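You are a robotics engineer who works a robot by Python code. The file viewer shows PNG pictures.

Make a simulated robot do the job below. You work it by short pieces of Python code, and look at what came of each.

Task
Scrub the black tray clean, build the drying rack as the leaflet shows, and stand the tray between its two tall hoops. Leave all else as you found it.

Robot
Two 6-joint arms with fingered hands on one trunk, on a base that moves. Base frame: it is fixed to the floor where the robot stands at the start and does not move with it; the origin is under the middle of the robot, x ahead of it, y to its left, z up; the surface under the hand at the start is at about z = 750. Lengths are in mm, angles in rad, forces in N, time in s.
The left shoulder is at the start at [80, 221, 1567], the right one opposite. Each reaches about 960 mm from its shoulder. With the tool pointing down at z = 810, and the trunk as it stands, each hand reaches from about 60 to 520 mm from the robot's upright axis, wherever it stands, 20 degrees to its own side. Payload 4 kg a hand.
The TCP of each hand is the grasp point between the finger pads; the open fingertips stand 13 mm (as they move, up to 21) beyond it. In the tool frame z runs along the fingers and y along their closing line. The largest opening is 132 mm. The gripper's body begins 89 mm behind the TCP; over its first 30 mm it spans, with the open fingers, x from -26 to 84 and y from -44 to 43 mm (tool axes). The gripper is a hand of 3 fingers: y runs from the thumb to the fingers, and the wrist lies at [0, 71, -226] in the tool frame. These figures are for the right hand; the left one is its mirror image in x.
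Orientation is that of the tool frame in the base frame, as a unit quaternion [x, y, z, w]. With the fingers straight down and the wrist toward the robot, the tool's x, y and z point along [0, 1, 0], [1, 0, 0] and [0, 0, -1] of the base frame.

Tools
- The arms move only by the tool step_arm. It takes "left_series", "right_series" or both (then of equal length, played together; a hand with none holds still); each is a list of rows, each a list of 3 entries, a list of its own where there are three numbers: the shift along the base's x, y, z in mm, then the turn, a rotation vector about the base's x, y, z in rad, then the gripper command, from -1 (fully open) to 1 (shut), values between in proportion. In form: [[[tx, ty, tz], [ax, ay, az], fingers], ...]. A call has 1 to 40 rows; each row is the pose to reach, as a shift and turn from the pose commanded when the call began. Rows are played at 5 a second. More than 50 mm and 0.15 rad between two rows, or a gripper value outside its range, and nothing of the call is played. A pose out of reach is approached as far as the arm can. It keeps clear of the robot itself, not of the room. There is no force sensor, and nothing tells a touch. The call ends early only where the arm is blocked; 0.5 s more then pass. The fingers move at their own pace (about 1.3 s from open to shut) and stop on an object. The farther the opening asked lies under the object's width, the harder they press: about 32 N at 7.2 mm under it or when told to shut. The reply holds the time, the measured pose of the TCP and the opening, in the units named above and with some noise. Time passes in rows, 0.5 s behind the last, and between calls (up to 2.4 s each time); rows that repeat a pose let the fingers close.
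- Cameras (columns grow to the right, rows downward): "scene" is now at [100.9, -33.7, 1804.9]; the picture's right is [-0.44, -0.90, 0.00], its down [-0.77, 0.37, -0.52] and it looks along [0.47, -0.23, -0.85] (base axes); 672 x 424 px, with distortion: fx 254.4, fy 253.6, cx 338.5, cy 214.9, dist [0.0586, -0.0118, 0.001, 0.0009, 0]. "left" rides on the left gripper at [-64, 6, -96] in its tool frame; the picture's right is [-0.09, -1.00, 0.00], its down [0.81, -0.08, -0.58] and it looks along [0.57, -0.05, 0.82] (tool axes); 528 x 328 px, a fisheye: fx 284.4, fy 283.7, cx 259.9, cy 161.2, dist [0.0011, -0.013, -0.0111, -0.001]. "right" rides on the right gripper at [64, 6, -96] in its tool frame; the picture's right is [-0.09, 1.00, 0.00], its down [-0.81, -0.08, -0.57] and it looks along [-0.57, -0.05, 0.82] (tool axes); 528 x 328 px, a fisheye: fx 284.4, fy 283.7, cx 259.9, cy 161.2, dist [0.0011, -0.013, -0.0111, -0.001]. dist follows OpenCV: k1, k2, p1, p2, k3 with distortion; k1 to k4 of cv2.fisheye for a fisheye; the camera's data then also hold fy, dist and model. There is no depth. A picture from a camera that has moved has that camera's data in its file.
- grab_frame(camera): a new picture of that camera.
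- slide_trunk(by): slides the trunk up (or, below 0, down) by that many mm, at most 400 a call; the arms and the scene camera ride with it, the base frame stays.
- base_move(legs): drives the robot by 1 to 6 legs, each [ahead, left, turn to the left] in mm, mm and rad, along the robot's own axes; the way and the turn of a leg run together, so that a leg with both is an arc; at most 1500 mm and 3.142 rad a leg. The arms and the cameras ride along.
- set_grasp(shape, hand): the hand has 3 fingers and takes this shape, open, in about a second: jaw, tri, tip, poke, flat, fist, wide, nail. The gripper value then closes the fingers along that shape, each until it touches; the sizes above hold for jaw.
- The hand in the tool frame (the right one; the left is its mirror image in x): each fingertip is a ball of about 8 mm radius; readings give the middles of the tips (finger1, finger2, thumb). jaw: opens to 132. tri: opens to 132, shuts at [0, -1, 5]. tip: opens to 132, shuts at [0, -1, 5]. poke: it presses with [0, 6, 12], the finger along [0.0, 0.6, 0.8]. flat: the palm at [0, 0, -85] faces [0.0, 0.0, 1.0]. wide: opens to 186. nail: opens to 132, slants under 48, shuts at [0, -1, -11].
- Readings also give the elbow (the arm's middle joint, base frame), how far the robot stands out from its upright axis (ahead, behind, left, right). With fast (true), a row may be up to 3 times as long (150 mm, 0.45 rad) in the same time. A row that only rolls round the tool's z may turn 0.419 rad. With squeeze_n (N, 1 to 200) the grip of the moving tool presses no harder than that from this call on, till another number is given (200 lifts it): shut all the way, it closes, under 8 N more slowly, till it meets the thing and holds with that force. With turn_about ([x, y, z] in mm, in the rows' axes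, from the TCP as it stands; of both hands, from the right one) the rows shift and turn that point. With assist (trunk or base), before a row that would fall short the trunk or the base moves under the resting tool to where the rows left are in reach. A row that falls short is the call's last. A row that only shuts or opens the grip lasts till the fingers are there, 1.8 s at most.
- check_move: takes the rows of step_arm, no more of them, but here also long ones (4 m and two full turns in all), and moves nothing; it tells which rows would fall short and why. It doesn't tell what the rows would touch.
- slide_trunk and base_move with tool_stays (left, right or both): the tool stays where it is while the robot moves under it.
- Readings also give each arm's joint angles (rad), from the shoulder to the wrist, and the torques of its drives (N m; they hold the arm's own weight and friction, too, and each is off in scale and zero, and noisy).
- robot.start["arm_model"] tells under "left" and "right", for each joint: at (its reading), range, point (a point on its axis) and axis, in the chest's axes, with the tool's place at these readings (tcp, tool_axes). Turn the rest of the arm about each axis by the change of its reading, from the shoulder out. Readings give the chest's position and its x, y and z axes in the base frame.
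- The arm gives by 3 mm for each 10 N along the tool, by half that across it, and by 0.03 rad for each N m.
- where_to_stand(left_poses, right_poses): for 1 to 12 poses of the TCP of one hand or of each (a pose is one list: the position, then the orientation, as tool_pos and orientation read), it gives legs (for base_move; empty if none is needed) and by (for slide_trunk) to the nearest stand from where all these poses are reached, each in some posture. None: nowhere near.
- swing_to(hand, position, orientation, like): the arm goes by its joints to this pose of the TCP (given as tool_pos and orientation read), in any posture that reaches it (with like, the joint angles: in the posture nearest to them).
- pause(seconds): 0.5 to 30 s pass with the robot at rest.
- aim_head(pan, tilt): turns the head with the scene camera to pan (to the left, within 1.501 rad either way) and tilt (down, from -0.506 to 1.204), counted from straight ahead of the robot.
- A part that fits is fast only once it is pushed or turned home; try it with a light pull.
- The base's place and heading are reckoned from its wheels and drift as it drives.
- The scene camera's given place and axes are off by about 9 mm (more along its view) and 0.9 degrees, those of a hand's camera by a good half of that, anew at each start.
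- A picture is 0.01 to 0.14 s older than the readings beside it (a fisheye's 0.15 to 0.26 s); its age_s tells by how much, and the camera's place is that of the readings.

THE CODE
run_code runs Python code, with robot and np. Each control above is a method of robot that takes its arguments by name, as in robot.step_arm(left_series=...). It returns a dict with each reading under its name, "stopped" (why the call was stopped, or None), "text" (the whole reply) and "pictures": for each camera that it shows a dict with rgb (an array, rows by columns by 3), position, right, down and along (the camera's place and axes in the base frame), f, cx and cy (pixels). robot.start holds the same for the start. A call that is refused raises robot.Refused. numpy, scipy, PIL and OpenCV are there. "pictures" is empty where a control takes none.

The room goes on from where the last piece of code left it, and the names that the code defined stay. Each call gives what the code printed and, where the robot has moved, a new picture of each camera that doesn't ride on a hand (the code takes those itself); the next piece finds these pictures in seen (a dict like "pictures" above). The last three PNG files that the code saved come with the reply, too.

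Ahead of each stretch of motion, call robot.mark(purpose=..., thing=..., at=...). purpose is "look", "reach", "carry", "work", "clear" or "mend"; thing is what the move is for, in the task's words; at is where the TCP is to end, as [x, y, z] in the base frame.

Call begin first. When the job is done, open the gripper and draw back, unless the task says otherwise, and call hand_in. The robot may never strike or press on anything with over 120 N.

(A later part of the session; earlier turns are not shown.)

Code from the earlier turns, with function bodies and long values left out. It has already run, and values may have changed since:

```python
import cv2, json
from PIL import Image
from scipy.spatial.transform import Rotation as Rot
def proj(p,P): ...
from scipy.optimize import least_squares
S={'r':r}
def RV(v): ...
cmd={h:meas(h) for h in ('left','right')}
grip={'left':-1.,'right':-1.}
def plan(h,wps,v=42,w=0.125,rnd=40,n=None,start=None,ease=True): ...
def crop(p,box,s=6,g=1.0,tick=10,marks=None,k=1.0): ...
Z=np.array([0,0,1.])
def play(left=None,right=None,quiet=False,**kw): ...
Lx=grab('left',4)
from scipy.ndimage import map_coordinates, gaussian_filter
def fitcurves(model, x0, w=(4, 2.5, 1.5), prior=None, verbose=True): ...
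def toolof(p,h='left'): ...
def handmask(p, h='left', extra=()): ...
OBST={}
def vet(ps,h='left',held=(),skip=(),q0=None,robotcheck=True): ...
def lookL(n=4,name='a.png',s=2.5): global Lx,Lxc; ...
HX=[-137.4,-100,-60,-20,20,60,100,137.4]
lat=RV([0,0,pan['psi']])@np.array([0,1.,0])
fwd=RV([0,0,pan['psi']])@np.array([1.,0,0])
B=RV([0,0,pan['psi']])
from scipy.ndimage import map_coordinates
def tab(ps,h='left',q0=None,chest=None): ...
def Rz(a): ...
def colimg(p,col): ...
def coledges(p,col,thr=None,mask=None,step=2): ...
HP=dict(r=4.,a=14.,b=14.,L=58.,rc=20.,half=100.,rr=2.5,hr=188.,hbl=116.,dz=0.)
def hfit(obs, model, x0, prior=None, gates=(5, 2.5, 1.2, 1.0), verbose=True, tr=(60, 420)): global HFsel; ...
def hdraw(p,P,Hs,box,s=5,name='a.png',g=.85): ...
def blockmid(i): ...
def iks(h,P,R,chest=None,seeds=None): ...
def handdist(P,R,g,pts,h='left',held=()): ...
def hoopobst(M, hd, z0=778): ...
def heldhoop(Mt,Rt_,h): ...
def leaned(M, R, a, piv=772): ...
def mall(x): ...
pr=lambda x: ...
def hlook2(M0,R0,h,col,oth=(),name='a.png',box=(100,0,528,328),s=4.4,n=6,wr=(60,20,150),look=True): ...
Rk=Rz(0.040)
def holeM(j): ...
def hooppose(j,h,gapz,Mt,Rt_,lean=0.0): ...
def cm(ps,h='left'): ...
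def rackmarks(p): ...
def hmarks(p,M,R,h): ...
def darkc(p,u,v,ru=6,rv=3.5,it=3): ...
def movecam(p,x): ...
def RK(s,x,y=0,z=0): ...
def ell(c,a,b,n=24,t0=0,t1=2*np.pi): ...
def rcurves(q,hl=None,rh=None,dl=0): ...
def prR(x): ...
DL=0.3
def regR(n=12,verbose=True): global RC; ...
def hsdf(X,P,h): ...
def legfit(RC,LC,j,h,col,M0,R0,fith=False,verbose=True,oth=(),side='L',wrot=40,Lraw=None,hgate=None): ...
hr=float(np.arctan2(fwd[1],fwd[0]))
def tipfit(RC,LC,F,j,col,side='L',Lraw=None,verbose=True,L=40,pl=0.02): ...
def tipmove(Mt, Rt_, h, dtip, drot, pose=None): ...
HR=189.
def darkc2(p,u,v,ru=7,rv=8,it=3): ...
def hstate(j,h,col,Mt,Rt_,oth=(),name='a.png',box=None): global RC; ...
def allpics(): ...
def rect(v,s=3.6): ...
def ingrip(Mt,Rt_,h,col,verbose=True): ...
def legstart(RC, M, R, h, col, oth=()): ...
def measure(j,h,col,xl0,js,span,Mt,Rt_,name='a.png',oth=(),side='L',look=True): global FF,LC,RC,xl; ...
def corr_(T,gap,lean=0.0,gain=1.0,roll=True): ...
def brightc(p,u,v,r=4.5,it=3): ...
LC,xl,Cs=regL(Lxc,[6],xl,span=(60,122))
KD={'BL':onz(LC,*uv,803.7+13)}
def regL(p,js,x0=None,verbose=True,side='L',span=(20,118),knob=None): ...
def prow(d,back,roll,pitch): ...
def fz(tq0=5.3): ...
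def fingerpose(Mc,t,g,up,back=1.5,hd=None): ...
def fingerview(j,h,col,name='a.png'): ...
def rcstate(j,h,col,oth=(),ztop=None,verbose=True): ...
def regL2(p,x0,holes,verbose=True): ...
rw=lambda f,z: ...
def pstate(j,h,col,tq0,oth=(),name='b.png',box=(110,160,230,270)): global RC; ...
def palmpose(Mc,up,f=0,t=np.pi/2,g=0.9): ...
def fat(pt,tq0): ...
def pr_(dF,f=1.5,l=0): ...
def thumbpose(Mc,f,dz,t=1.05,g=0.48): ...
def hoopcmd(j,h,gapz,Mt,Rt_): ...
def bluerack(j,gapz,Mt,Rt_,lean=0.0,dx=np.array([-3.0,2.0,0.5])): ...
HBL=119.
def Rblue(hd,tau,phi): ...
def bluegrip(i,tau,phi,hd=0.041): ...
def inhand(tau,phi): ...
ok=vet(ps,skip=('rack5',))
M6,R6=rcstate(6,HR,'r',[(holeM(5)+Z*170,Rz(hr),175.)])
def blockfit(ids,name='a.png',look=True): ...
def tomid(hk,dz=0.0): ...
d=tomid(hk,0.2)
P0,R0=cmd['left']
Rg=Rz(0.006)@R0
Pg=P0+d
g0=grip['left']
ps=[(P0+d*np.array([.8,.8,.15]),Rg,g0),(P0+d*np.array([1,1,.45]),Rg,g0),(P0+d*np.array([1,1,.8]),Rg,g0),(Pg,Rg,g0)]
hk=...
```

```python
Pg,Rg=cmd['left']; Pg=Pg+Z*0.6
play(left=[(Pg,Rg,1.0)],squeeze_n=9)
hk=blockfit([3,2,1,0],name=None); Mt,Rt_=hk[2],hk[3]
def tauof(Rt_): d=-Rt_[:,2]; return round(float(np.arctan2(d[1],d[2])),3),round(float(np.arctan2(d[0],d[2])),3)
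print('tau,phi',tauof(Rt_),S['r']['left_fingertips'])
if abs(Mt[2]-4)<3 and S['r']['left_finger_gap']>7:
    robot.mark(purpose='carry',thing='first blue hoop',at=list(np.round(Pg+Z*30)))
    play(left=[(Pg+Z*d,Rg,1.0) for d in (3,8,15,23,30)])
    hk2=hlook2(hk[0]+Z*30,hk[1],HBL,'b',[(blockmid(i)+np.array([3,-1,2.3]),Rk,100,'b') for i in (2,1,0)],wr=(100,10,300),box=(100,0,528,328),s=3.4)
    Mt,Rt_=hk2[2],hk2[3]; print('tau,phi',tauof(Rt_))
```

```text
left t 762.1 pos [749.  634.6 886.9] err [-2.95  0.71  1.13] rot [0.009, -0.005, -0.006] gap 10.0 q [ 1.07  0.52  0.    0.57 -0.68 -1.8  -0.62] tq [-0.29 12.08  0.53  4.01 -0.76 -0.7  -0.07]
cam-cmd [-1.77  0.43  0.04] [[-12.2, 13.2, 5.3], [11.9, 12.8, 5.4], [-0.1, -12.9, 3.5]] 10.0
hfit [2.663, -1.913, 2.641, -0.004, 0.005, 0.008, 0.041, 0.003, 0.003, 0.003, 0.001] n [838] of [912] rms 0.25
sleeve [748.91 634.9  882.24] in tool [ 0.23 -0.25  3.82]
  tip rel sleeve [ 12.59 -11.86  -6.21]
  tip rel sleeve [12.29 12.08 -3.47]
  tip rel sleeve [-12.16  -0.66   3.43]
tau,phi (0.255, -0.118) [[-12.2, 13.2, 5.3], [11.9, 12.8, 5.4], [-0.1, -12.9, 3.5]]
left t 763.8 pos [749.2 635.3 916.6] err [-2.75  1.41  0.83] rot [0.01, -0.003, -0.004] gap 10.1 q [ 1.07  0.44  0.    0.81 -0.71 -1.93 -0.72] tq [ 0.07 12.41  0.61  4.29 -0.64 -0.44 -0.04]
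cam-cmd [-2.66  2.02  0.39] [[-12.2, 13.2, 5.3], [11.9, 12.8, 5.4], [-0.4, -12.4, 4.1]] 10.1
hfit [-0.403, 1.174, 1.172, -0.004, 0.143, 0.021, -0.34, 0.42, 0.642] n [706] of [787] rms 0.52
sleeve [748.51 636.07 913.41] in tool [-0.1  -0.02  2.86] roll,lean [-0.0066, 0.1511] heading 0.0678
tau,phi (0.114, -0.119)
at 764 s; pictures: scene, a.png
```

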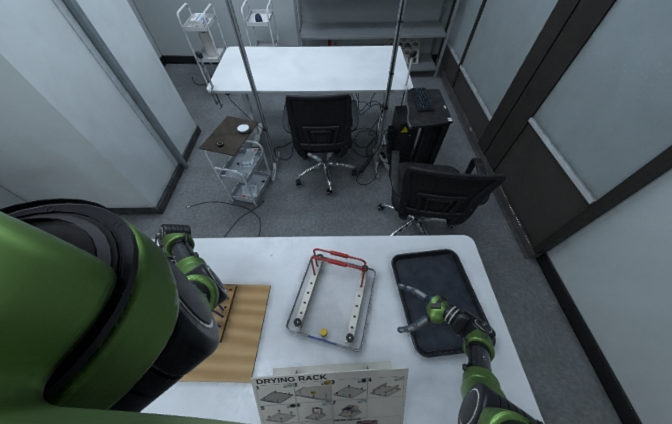

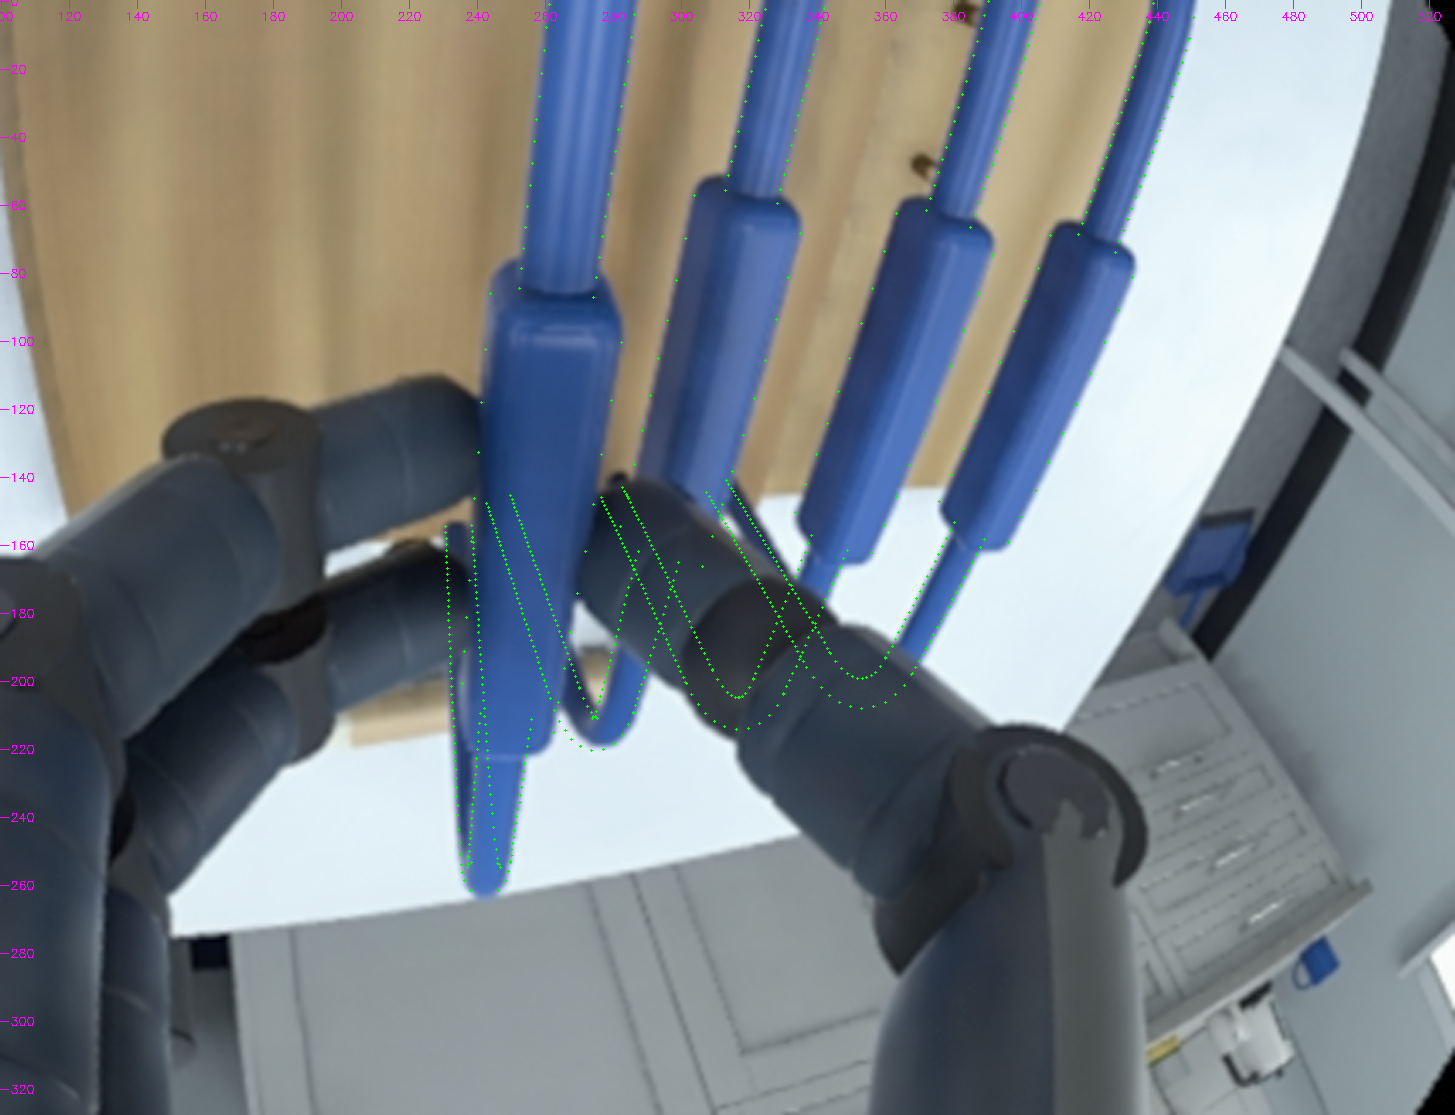

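```python
import inspect
for c,n in (('scene','a.png'),('left','b.png'),('right','c.png')):
    p=robot.grab_frame(camera=c)['pictures'][c]
    im=p['rgb']; 
    if c=='right': im=im[::-1,::-1]
    Image.fromarray(cv2.resize(np.ascontiguousarray(im),None,fx=2.4,fy=2.4,interpolation=cv2.INTER_CUBIC)).save(n)
```

```text
at 764 s; pictures: a.png, b.png, c.png
```

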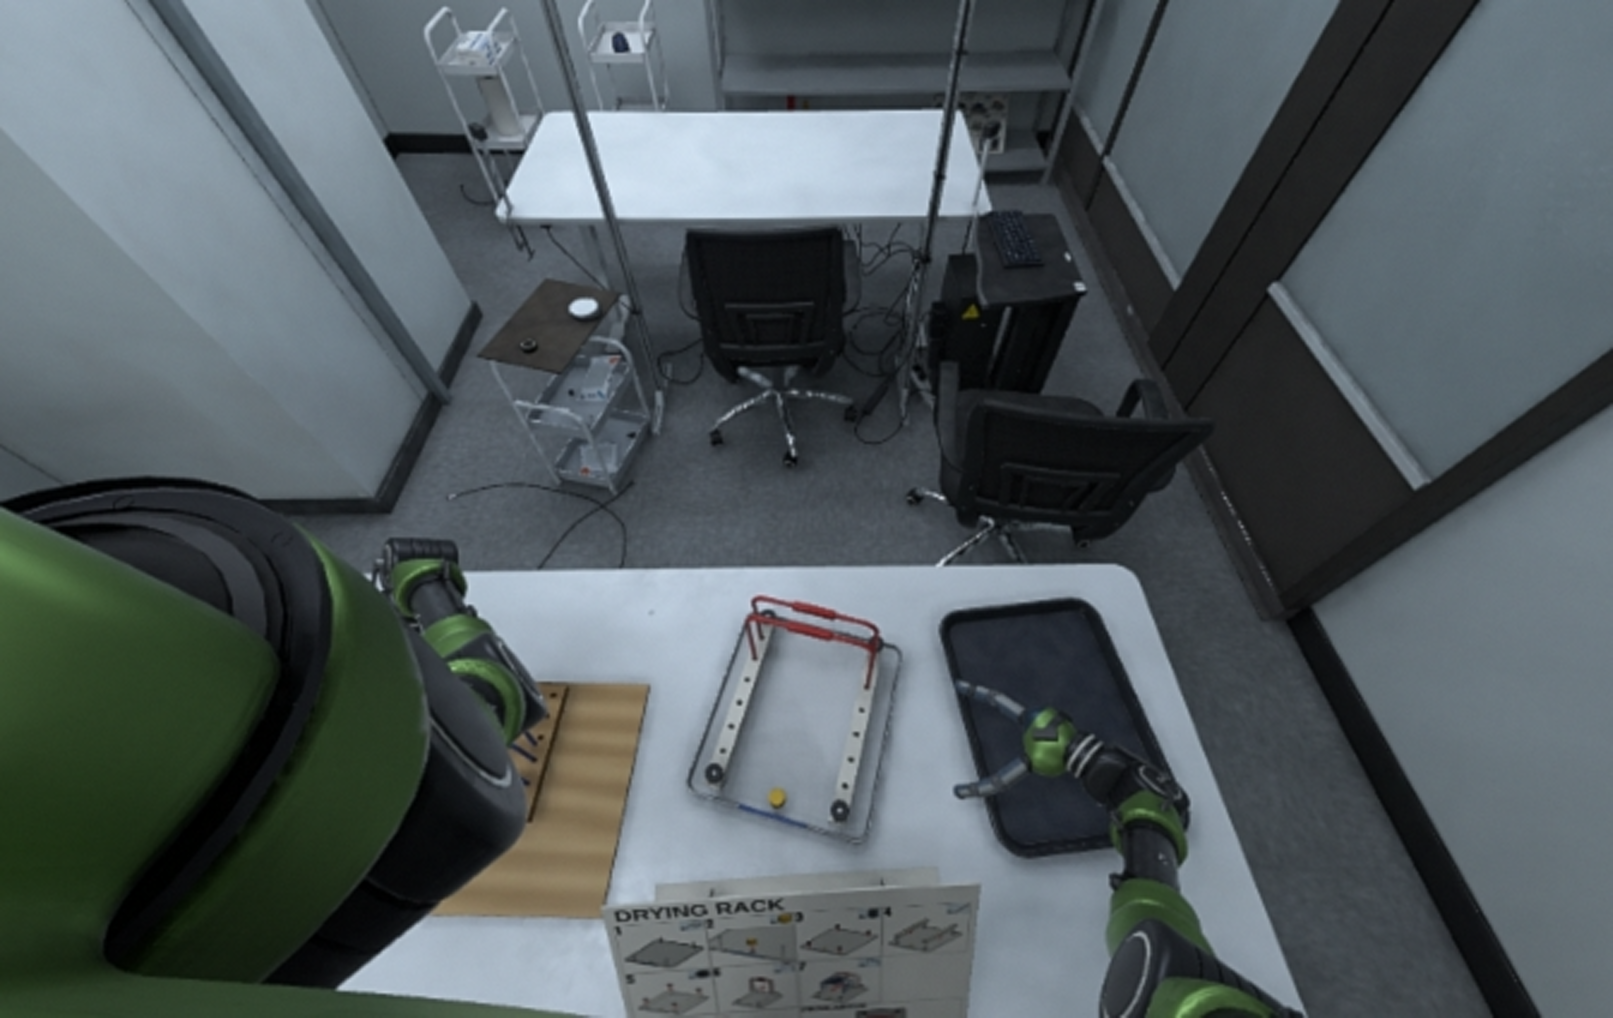

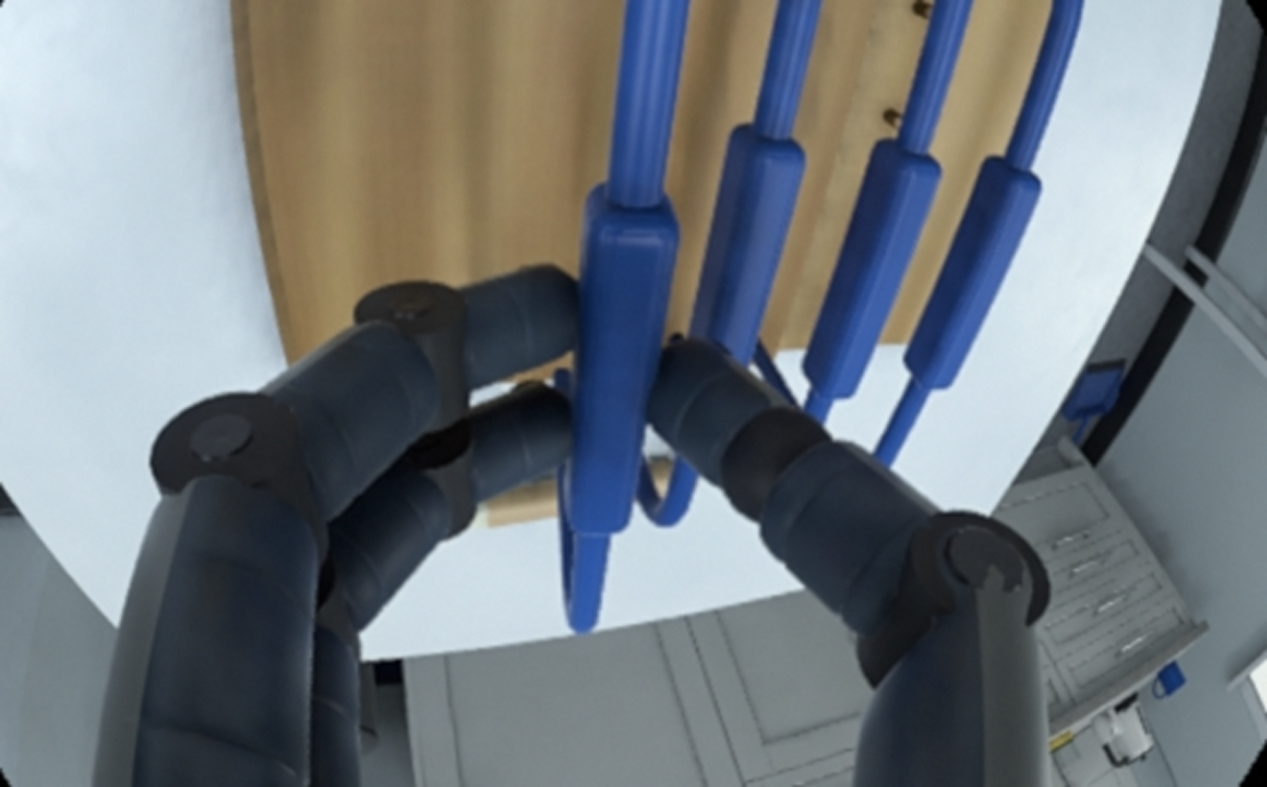

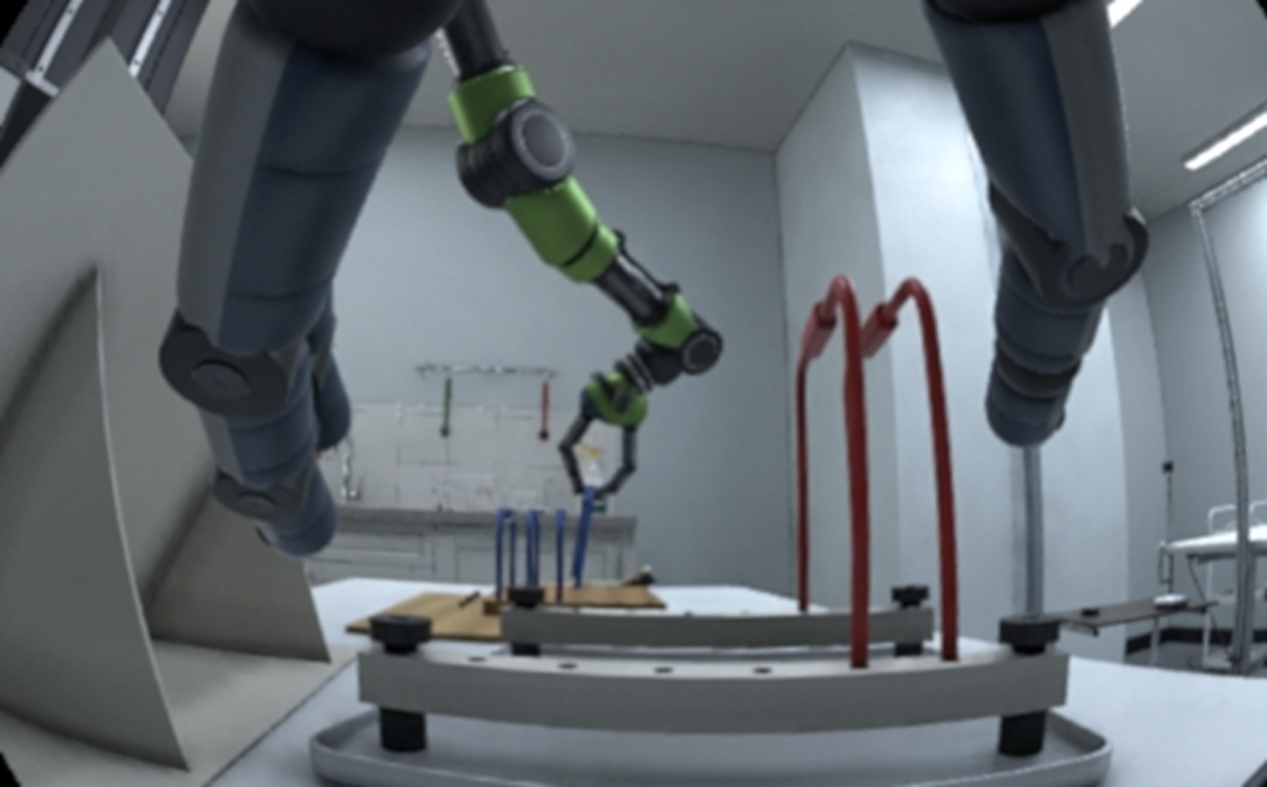

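```python
OBST.pop('hoop3',None)
held=heldhoop(Mt,Rt_,HBL)
for gz in (25,12,3,0,-5,-10,-19):
    row=[]
    for lean in (0,-0.05,-0.1,-0.15,-0.2,-0.25,-0.3):
        P,T=bluerack(4,gz,Mt,Rt_,lean,dx=np.zeros(3))
        row.append(round(handdist(P,T,0.93,OBST['rack5'])-4,1))
    print(gz,row)
P,T=bluerack(4,12,Mt,Rt_,-0.13); print(P,T,iks('left',P,T))
print(S['r']['left_fingertips'],S['r']['left_finger_gap'])
print(B.T@(OBST['rack5'].max(0)-holeM(4)),OBST['rack5'][:,2].max())
```

```text
25 [np.float64(-12.8), np.float64(-5.5), np.float64(1.9), np.float64(9.4), np.float64(17.0), np.float64(24.6), np.float64(32.3)]
12 [np.float64(-14.4), np.float64(-11.9), np.float64(-4.0), np.float64(3.8), np.float64(11.8), np.float64(20.0), np.float64(28.4)]
3 [np.float64(-12.8), np.float64(-13.5), np.float64(-7.9), np.float64(0.7), np.float64(9.5), np.float64(18.2), np.float64(27.0)]
0 [np.float64(-12.3), np.float64(-13.4), np.float64(-7.6), np.float64(0.7), np.float64(9.4), np.float64(18.2), np.float64(26.9)]
-5 [np.float64(-14.1), np.float64(-13.5), np.float64(-7.9), np.float64(0.7), np.float64(9.5), np.float64(18.2), np.float64(27.0)]
-10 [np.float64(-13.6), np.float64(-12.8), np.float64(-6.8), np.float64(1.0), np.float64(9.5), np.float64(18.3), np.float64(27.0)]
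-19 [np.float64(-13.8), np.float64(-9.4), np.float64(-2.1), np.float64(4.8), np.float64(12.0), np.float64(20.1), np.float64(28.6)]
[831.84 113.06 936.97] [[-0.2  -0.96  0.21]
 [-0.97  0.17 -0.16]
 [ 0.12 -0.24 -0.96]] [array([-0.18, -0.42,  0.  ,  1.85, -0.27, -0.5 , -2.67])]
[[-12.2, 13.2, 5.3], [11.9, 12.8, 5.4], [-0.4, -12.4, 4.1]] 10.1
[ 34.22  99.93 176.34] 980.0477032800546
at 764 s; pictures: none, as the robot has not moved
```

```python
held=heldhoop(Mt,Rt_,HBL)
def hoopR(hd,lean=0.0,roll=0.0,Rt_=None):  # tool orientation that hangs the hoop with its block-x axis at heading hd
    return Rz(hd)@RV([roll,lean,0])@Rt_.T
Pe,Te=bluerack(4,13,Mt,Rt_,-0.15)
R0=cmd['left'][1]
print(Rot.from_matrix(Rz(0.047).T@R0@Rt_).as_rotvec(), Pe)
wps=[((775,590,935),Rz(-0.1)@R0),((800,500,955),hoopR(-0.8,0.1,0,Rt_)),((795,430,965),hoopR(-1.5,0.0,0,Rt_)),((790,340,970),hoopR(-2.2,0.0,0,Rt_)),((795,230,970),hoopR(-2.9,0.1,0,Rt_)),(Pe-fwd*22+Z*30+lat*10,Te),(Pe,Te)]
ps=plan('left',wps,v=42,w=0.135,rnd=40)
tab(ps); print(vet(ps,'left',held))
```

```text
[-0.02  0.16  0.02] [829.47 113.5  937.62]
1 [762 615 924] 1.6 [ 1.02  0.41  0.89 -0.71 -1.97 -0.75] 212
2 [775 587 935] 1.48 [ 0.94  0.31  1.07 -0.76 -2.   -0.84] 185
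3 [781 568 940] 1.35 [ 0.88  0.24  1.19 -0.8  -1.98 -0.93] 166
4 [786 552 944] 1.22 [ 0.83  0.17  1.3  -0.84 -1.94 -1.01] 153
5 [790 536 947] 1.09 [ 0.78  0.11  1.39 -0.86 -1.9  -1.09] 142
6 [794 521 950] 0.95 [ 0.73  0.05  1.48 -0.88 -1.84 -1.16] 134
7 [796 506 953] 0.82 [ 0.69 -0.01  1.55 -0.89 -1.78 -1.23] 125
8 [798 492 956] 0.69 [ 0.66 -0.07  1.63 -0.89 -1.71 -1.3 ] 119
9 [798 478 958] 0.56 [ 0.63 -0.12  1.7  -0.88 -1.64 -1.38] 113
10 [797 465 960] 0.43 [ 0.61 -0.18  1.76 -0.87 -1.56 -1.45] 108
11 [797 451 962] 0.3 [ 0.59 -0.23  1.81 -0.84 -1.48 -1.53] 105
12 [796 437 963] 0.16 [ 0.57 -0.28  1.86 -0.82 -1.39 -1.6 ] 104
13 [795 422 965] 0.03 [ 0.54 -0.32  1.91 -0.79 -1.31 -1.68] 106
14 [794 406 966] -0.1 [ 0.52 -0.37  1.95 -0.76 -1.23 -1.75] 110
15 [793 390 967] -0.23 [ 0.49 -0.41  1.98 -0.73 -1.16 -1.83] 115
16 [792 373 968] -0.37 [ 0.45 -0.45  2.   -0.7  -1.08 -1.9 ] 121
17 [791 355 969] -0.5 [ 0.42 -0.48  2.03 -0.67 -1.01 -1.98] 127
18 [791 336 970] -0.63 [ 0.37 -0.51  2.04 -0.63 -0.94 -2.05] 134
19 [791 317 970] -0.76 [ 0.33 -0.54  2.06 -0.6  -0.87 -2.12] 138
20 [792 297 970] -0.89 [ 0.27 -0.56  2.06 -0.57 -0.8  -2.18] 138
21 [793 276 970] -1.03 [ 0.21 -0.58  2.07 -0.54 -0.74 -2.25] 138
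22 [794 255 970] -1.16 [ 0.16 -0.59  2.07 -0.5  -0.68 -2.32] 137
23 [796 231 970] -1.29 [ 0.09 -0.6   2.06 -0.46 -0.63 -2.4 ] 135
24 [799 205 969] -1.42 [ 0.02 -0.59  2.05 -0.41 -0.59 -2.48] 134
25 [803 174 969] -1.55 [-0.06 -0.57  2.03 -0.36 -0.56 -2.55] 131
26 [809 141 966] 4.6 [-0.14 -0.53  2.   -0.29 -0.53 -2.65] 126
27 [822 119 949] 4.54 [-0.18 -0.47  1.91 -0.28 -0.5  -2.67] 114
28 [829 114 938] 4.54 [-0.19 -0.44  1.86 -0.3  -0.48 -2.64] 106
left rows 28 worst err 1.9 max jump 0.18 end [-0.19 -0.44  0.    1.86 -0.3  -0.48 -2.64] min [-0.19 -0.6   0.    0.89 -0.89 -2.   -2.67] max [ 1.02  0.41  0.    2.07 -0.28 -0.48 -0.75]
  leaf 104 arms 236 {'hoop2': (29, 0), 'railL': (10, 27), 'railR': (10, 27), 'rack5': (8, 27)} left hand would fall short: row 16, 17, 18, 19, 20, 21, 22, 23, 24, 25, 26, 27, 28 (row 16: the arm would meet the robot's body; short by 7.0 mm and 0.052 rad; another posture of the arm reaches the last pose; with assist the robo
False
at 764 s; pictures: scene
```

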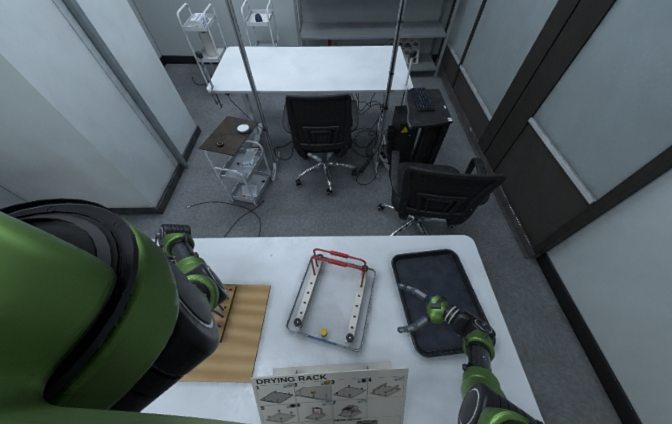

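```python
wps=[((778,590,930),Rz(-0.1)@R0),((815,500,945),hoopR(-0.8,0.1,0,Rt_)),((835,425,950),hoopR(-1.5,0.0,0,Rt_)),((835,345,950),hoopR(-2.1,0.0,0,Rt_)),((815,265,950),hoopR(-2.75,0.0,0,Rt_)),(Pe-fwd*18+Z*14+lat*25,Te),(Pe,Te)]
ps=plan('left',wps,v=42,w=0.135,rnd=40)
tab(ps); print(vet(ps,'left',held))
```

```text
1 [763 615 922] 1.6 [ 1.01  0.41  0.87 -0.71 -1.97 -0.74] 215
2 [778 587 930] 1.48 [ 0.93  0.33  1.03 -0.75 -1.99 -0.82] 190
3 [787 568 934] 1.35 [ 0.87  0.26  1.15 -0.79 -1.97 -0.9 ] 172
4 [794 552 936] 1.22 [ 0.82  0.2   1.24 -0.82 -1.93 -0.98] 158
5 [800 536 939] 1.09 [ 0.77  0.14  1.33 -0.85 -1.88 -1.06] 147
6 [806 521 941] 0.96 [ 0.72  0.08  1.41 -0.87 -1.83 -1.13] 138
7 [812 506 943] 0.82 [ 0.68  0.03  1.48 -0.88 -1.77 -1.19] 131
8 [817 491 945] 0.69 [ 0.64 -0.02  1.54 -0.89 -1.71 -1.26] 124
9 [821 477 946] 0.56 [ 0.6  -0.06  1.6  -0.88 -1.64 -1.33] 119
10 [825 463 947] 0.43 [ 0.57 -0.11  1.65 -0.87 -1.56 -1.4 ] 114
11 [829 448 948] 0.3 [ 0.55 -0.15  1.7  -0.85 -1.49 -1.48] 108
12 [831 433 949] 0.17 [ 0.52 -0.19  1.74 -0.83 -1.41 -1.55] 104
13 [834 418 950] 0.03 [ 0.49 -0.22  1.78 -0.8  -1.33 -1.62] 102
14 [835 401 950] -0.1 [ 0.46 -0.26  1.82 -0.78 -1.26 -1.69] 101
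15 [835 384 950] -0.23 [ 0.43 -0.3   1.84 -0.76 -1.18 -1.76] 101
16 [835 366 950] -0.36 [ 0.4  -0.33  1.87 -0.73 -1.11 -1.84] 102
17 [833 349 950] -0.5 [ 0.37 -0.36  1.89 -0.69 -1.04 -1.92] 104
18 [831 332 950] -0.63 [ 0.34 -0.39  1.92 -0.65 -0.96 -2.01] 108
19 [828 315 950] -0.76 [ 0.32 -0.42  1.94 -0.59 -0.89 -2.12] 112
20 [824 299 950] -0.89 [ 0.3  -0.45  1.95 -0.52 -0.82 -2.24] 117
21 [820 281 950] -1.03 [ 0.27 -0.47  1.97 -0.44 -0.76 -2.36] 121
22 [817 262 950] -1.16 [ 0.24 -0.49  1.97 -0.36 -0.71 -2.48] 124
23 [816 239 950] -1.29 [ 0.18 -0.51  1.98 -0.3  -0.65 -2.58] 125
24 [816 212 951] -1.42 [ 0.11 -0.52  1.97 -0.26 -0.6  -2.64] 123
25 [816 184 951] -1.54 [ 0.03 -0.52  1.96 -0.21 -0.54 -2.71] 121
26 [817 155 950] 4.61 [-0.05 -0.51  1.94 -0.17 -0.49 -2.79] 117
27 [824 125 944] 4.54 [-0.15 -0.47  1.89 -0.23 -0.47 -2.73] 111
28 [829 114 938] 4.54 [-0.19 -0.44  1.86 -0.3  -0.48 -2.64] 106
left rows 28 worst err 0.0 max jump 0.16 end [-0.19 -0.44  0.    1.86 -0.3  -0.48 -2.64] min [-0.19 -0.52  0.    0.87 -0.89 -1.99 -2.79] max [ 1.01  0.41  0.    1.98 -0.17 -0.47 -0.74]
  leaf 101 arms 241 {'hoop2': (30, 0), 'railL': (10, 27), 'railR': (10, 27), 'rack5': (8, 27)} every row is in reach
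True
at 764 s; pictures: scene
```

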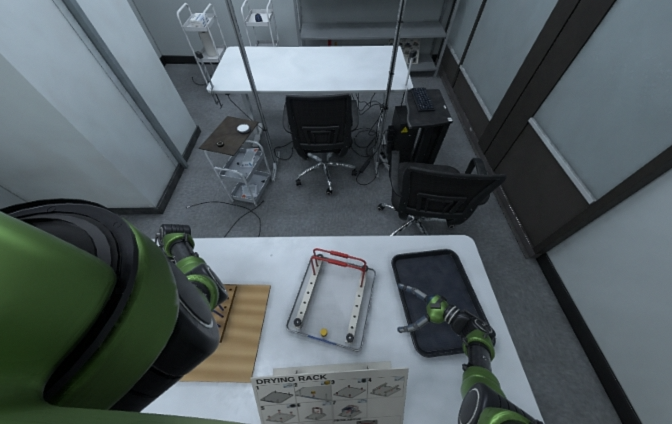

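```python
robot.mark(purpose='carry',thing='first blue hoop',at=[float(x) for x in Pe])
play(left=ps)
lookL(8,'a.png',2.4); RC=regR(12)
Image.fromarray(np.ascontiguousarray(crop(RC,(130,20,330,220),5,.85,0)[::-1,::-1])).save('b.png')
```

```text
left t 770.9 pos [827.  114.1 937.7] err [-2.47  0.6   0.08] rot [-0.006, 0.009, -0.002] gap 8.4 q [-0.17 -0.45  0.    1.87 -0.26 -0.48 -2.68] tq [ 0.24  1.2   0.6   5.56 -0.05  0.78 -0.08]
cam-cmd [-1.55 -0.25  0.86] [[-12.2, 13.2, 5.3], [11.9, 12.8, 5.4], [0.1, -12.8, 4.6]] 8.4
fit [-0.005, -0.168, -0.04, 0.0, -0.0, 0.001] rms 0.31
at 771 s; pictures: scene, a.png, b.png
```

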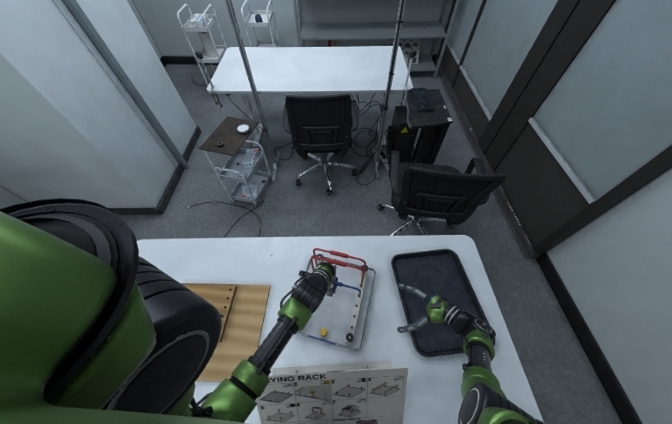

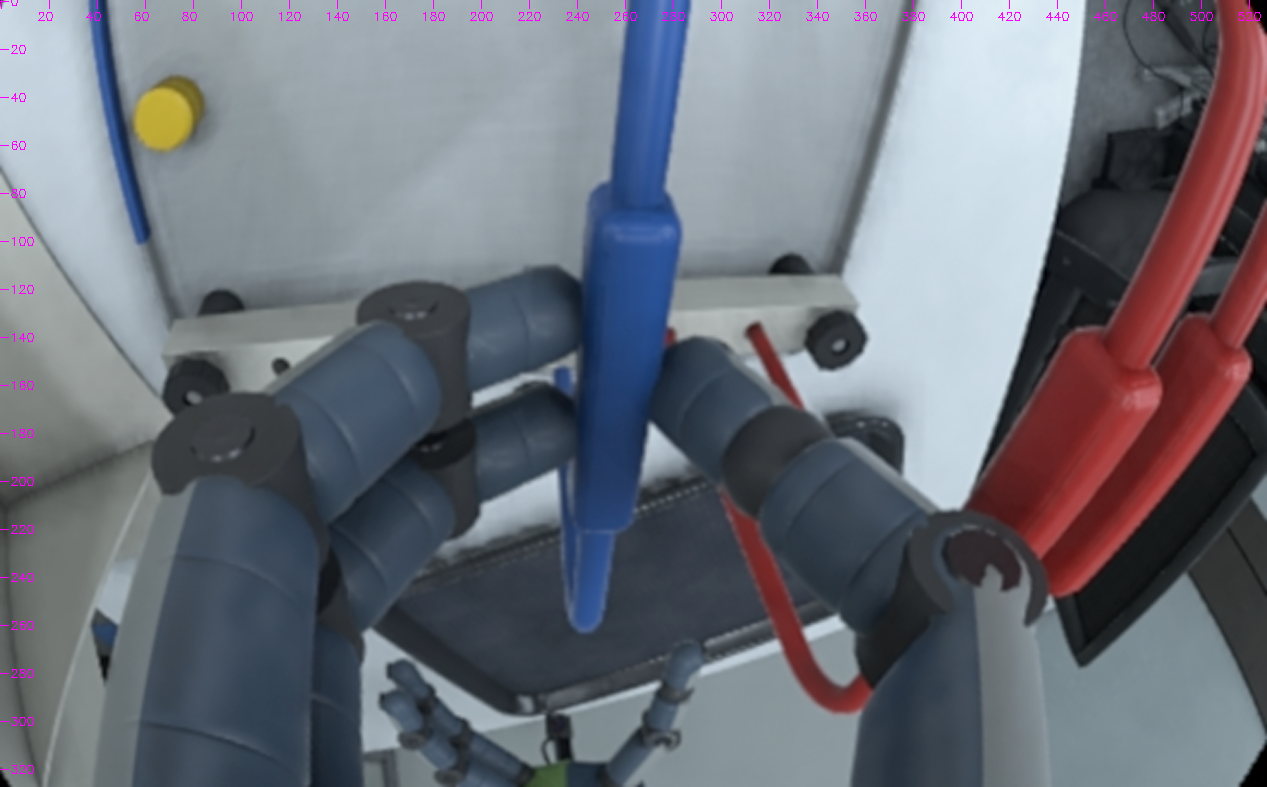

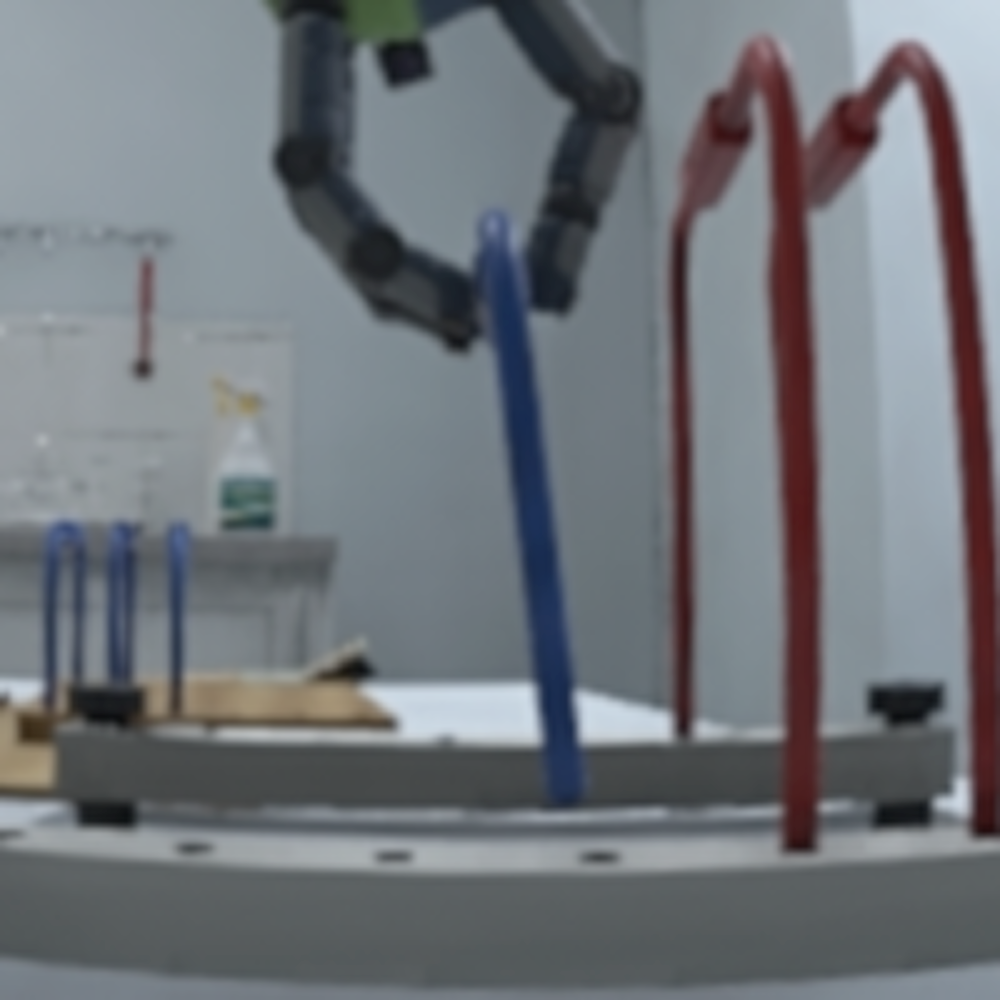

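```python
print(KD,DL,xl)
c=movecam(Lxc,xl)
Image.fromarray(crop(c,(50,90,380,190),5.5,.85,10,rackmarks(c))).save('a.png')
```

```text
{'BL': array([985.59, 183.86, 816.7 ])} 0.3 [ 7.46 -4.49  2.9  -0.   -0.   -0.  ]
at 771 s; pictures: a.png
```

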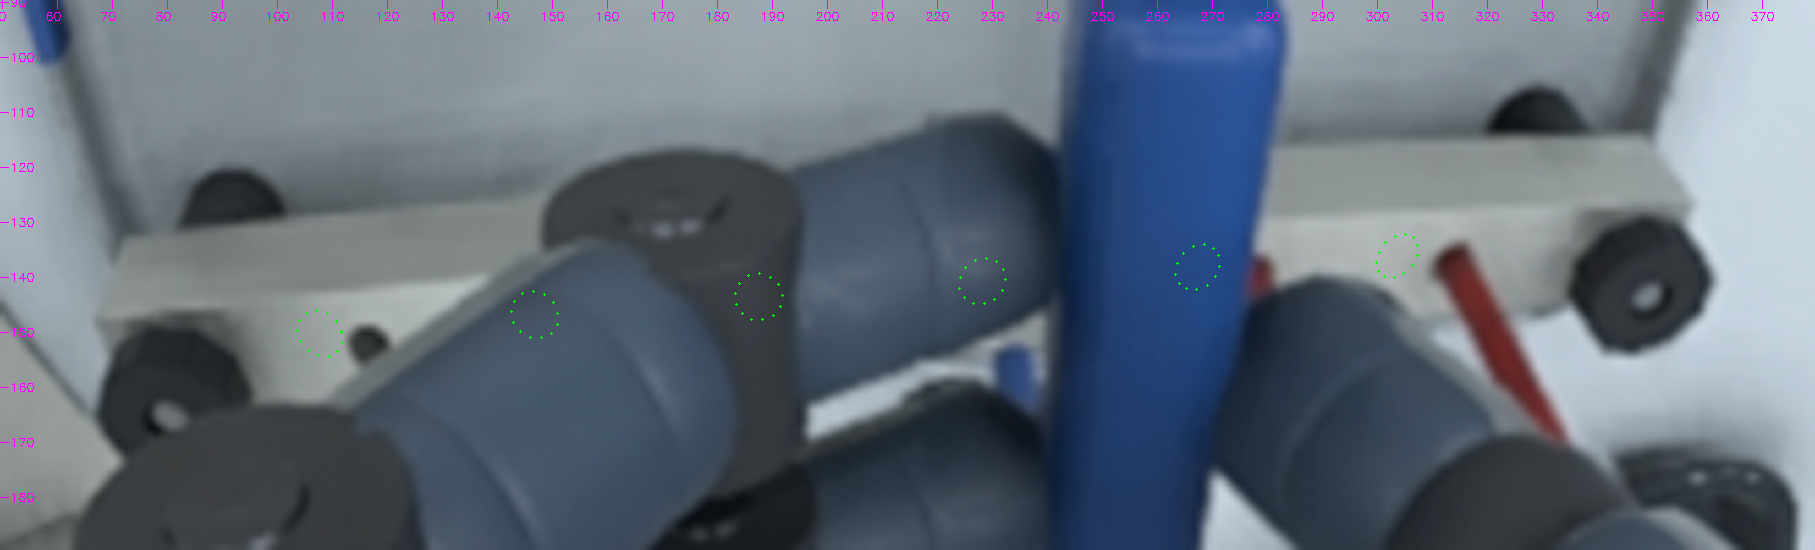

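```python
hm=handmask(Lx); im=Lx['rgb'].copy(); im[~hm]=im[~hm]//2+np.array([100,0,0],np.uint8)
Image.fromarray(cv2.resize(im,None,fx=2.4,fy=2.4)).save('a.png')
```

```text
at 771 s; pictures: a.png
```

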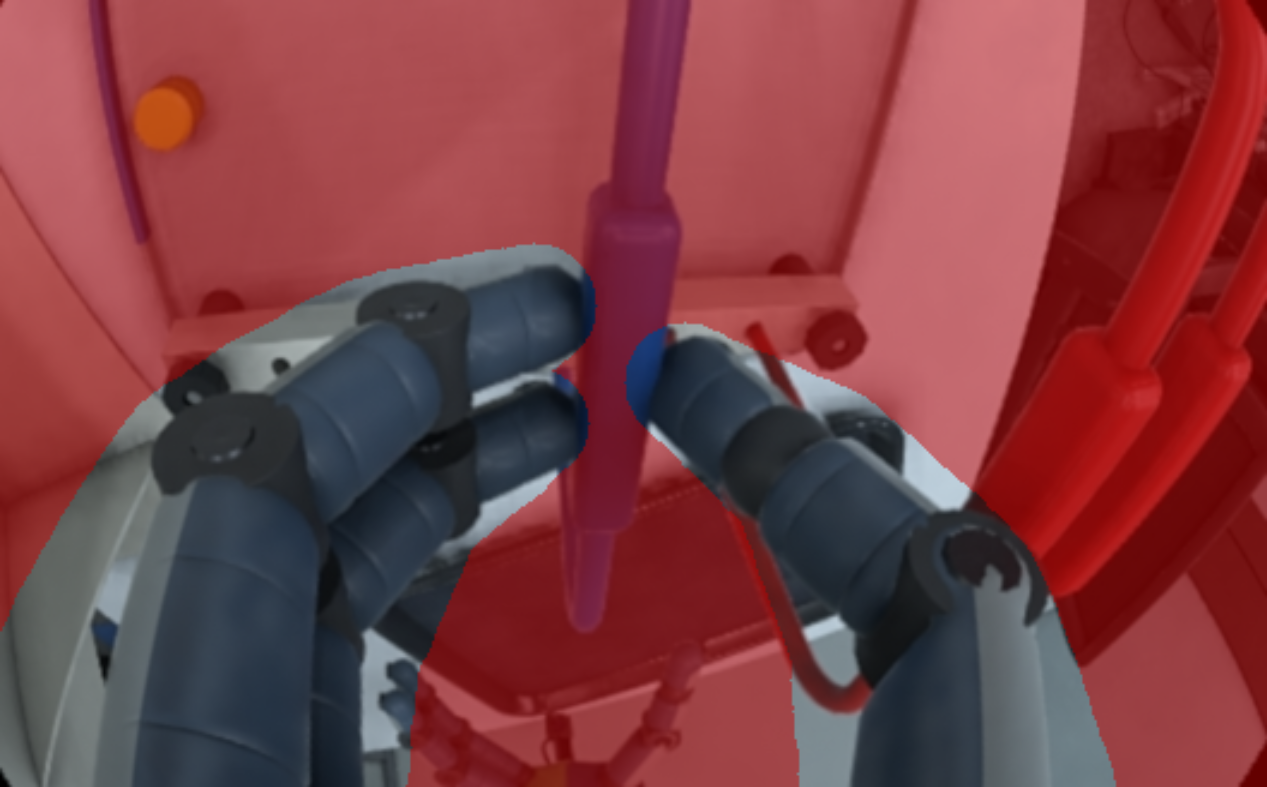

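```python
KD['FR']=RK('R',-137.4,0,13.0); KD['BR']=RK('R',137.4,0,13.0)
def railish(p):
    im=gaussian_filter(p['rgb'].astype(float),(0.7,0.7,0)); g=im.mean(2); return (g>100)&(np.abs(im[...,2]-im[...,0])/g<0.14)
def regT(p,x0,js=(1,2,3,4),verbose=True,knobs=('FR','BR')):
    x=np.array(x0,float); ok=cv2.erode(railish(p).astype(np.uint8),np.ones((3,3),np.uint8))>0
    for it in range(2):
        c=movecam(p,x); pts=[]; used=[]
        for k in knobs:
            b,ct=brightc(p,*proj(c,KD[k])[0],r=4.5 if it else 6)
            if ct>45: pts.append((KD[k],b)); used.append(k)
        for j in js:
            X=RK('R',HX[j]); i=np.round(proj(c,ell(X,6.6,7.6))).astype(int)
            if railish(p)[i[:,1],i[:,0]].mean()>0.7: pts.append((X,darkc2(p,*proj(c,X)[0],4.8,5.2)[0])); used.append(j)
        pr=lambda x:np.r_[np.concatenate([(proj(movecam(p,x),X)[0]-h)*3 for X,h in pts]+[np.zeros(0)]),(x[:3]-x0[:3])/3,x[3:]/0.006]
        x=least_squares(pr,x,loss='soft_l1').x
    c=movecam(p,x); Cs=[]
    for (y,z,dy,dz) in ((12.95,0,3,-3),(12.95,-23.13,0,5),(-12.95,0,4,0)):
        xs=np.arange(-147,148,3.); C=np.array([RK('R',a,y,z) for a in xs]); good=np.ones(len(xs),bool)
        for X in ([RK('R',a,y+dy*(y<0),z+dz) for a in xs],[RK('R',a,y-3*(y>0)*(z==0),z) for a in xs]):
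            i=np.round(proj(c,np.array(X))).astype(int); good&=ok[i[:,1].clip(0,327),i[:,0].clip(0,527)]
        if z<0: good&=np.abs(np.abs(xs)-137)>14
        lab=np.cumsum(np.r_[1,np.diff(good.astype(int))!=0])
        Cs+=[C[lab==l][1:-1] for l in np.unique(lab[good]) if (lab==l).sum()>5]
    x=fitcurves(lambda x:[(movecam(p,x),C) for C in Cs],x,w=(2,1.2),prior=pr,verbose=verbose)
    if verbose: print('points',used,'res',np.round(pr(x)[:2*len(pts)]/3,2).tolist(),'edges',[len(C) for C in Cs])
    return movecam(p,x),x,Cs
x0=np.array([7.46,-4.49,2.9,0,0,0])+np.r_[-fwd*9.5+lat*3,0,0,0]
LC,xT,Cs=regT(Lxc,x0)
Image.fromarray(crop(LC,(50,90,380,190),5.5,.85,10,rackmarks(LC)+[u for C in Cs for u in proj(LC,C)]+list(proj(LC,np.array([KD['FR'],KD['BR']]))))).save('a.png')
```

```text
fit [-1.638, -1.857, -0.656, -0.001, 0.0, -0.008] rms 0.65
points ['FR', 'BR', 1] res [-0.26, -0.35, -0.04, -0.49, 1.16, 0.24] edges [12, 19, 7]
at 771 s; pictures: a.png
```

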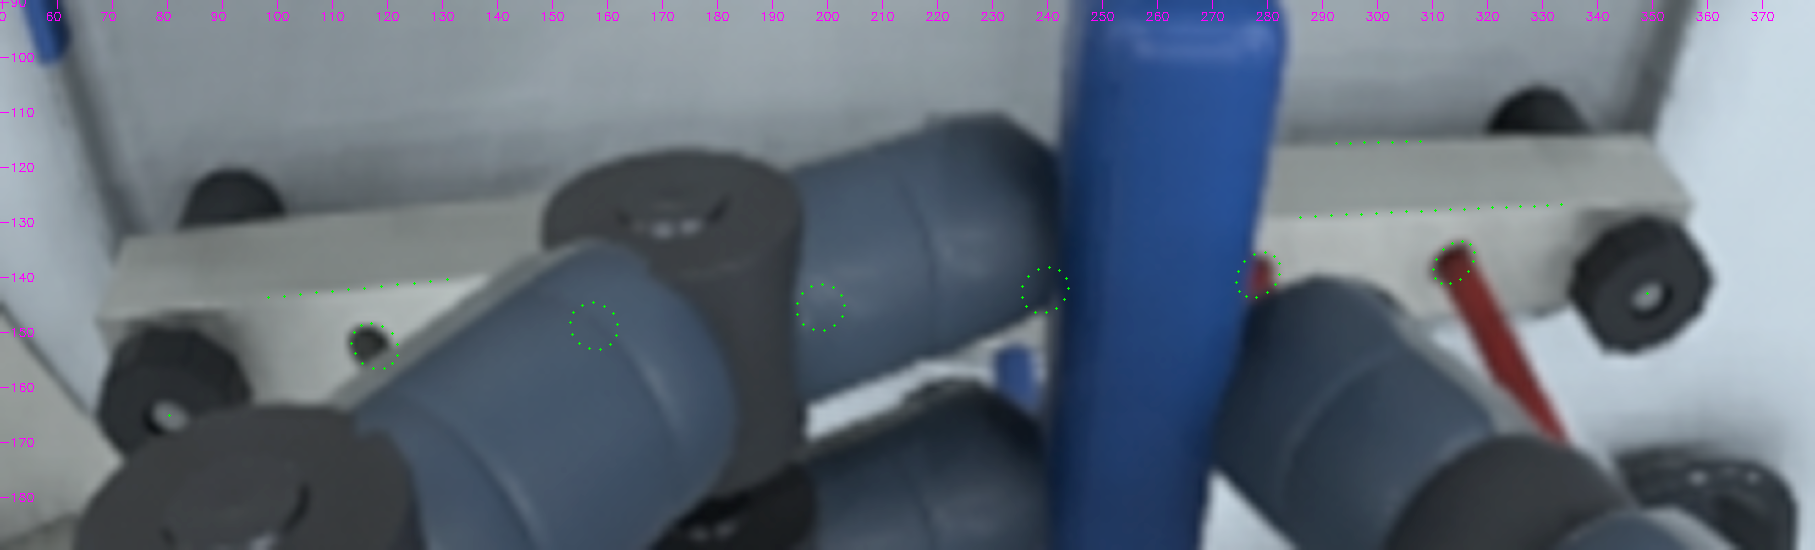

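```python
def bluetip(p,u,v):
    # end of the far leg as the left camera sees it (the leg runs downward in the picture)
    c=gaussian_filter(colimg(p,'b'),0.5); us=np.arange(u-7,u+7.01,.1); pr_=map_coordinates(c,[np.full(len(us),v+4.5),us],order=3); lo=np.percentile(pr_,10)
    i0=np.abs(us-u)<3.5; pk=pr_[i0].max(); w=pr_>0.5*(pk+lo); k=np.argmax(pr_*i0); a=k; b=k
    while a>0 and w[a-1]: a-=1
    while b<len(w)-1 and w[b+1]: b+=1
    uc=0.5*(us[a]+us[b]); g=p['rgb'].astype(float)[...,0]; vs=np.arange(v-5,v+5,.1); col=map_coordinates(gaussian_filter(g,.5),[vs,np.full(len(vs),uc)],order=3)
    return uc,vs[np.gradient(col).argmin()],us[b]-us[a]
def measT(j,Mt,Rt_,name='a.png',oth=(),look=True,js=(1,2,3,4)):
    global RC,LC,xT,FF
    if look: lookL(8,None); RC=regR(12,verbose=False)
    LC,xT,Cs=regT(Lxc,np.r_[xT[:3],0,0,0],js); Pt,Tt=toolof(LC)
    M0,R0=Pt+Tt@Mt,Tt@Rt_
    if R0[:,0]@fwd<0: R0=R0@Rz(np.pi)
    M0,R0=legstart(RC,M0,R0,HBL,'b')
    FF=legfit(RC,LC,j,HBL,'b',M0,R0,oth=oth,side='R')
    u,v=proj(LC,RK('R',HX[j]))[0]; a=crop(LC,(u-40,v-20,u+40,v+36),10,.85,10,hmarks(LC,FF[5][0] if False else FF[0],FF[1],HBL)+rackmarks(LC))
    u=proj(RC,np.array([RK('L',HX[j]),RK('R',HX[j])]))[:,0].mean(); b=crop(RC,(u-40,40,u+40,96),10,.85,0,hmarks(RC,FF[0],FF[1],HBL))[::-1,::-1]
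    if name: Image.fromarray(np.hstack([cv2.resize(a,(800,560)),cv2.resize(np.ascontiguousarray(b),(800,560))])).save(name)
    return FF[2]
T_=measT(4,Mt,Rt_,look=False); print(bluetip(Lx,234,153))
hdraw(LC,HP,[(FF[0],FF[1],HBL,'b')],(180,0,330,280),4,'b.png')
```

```text
fit [-1.707, -2.152, -1.009, -0.001, -0.0, -0.007] rms 0.57
points ['FR', 'BR', 1] res [-0.63, -0.29, -0.02, -0.45, 0.84, 0.28] edges [12, 19, 6]
hfit [-0.584, -1.281, -2.074, -0.02, -0.005, -0.003, 120.237, -0.198, 0.239, -0.005, -0.014, 0.026, 0.0, 0.0, 0.0] n [236, 216] of [246, 339] rms 0.42
tips (fwd,lat,up) L [-2.29 -6.38  7.38] R [-6.71 -6.51 11.97] roll,lean,yaw [-0.0243, -0.1198, -0.0222]
(np.float64(234.14999999999958), np.float64(152.29999999999976), np.float64(6.299999999999642))
at 771 s; pictures: a.png, b.png
```

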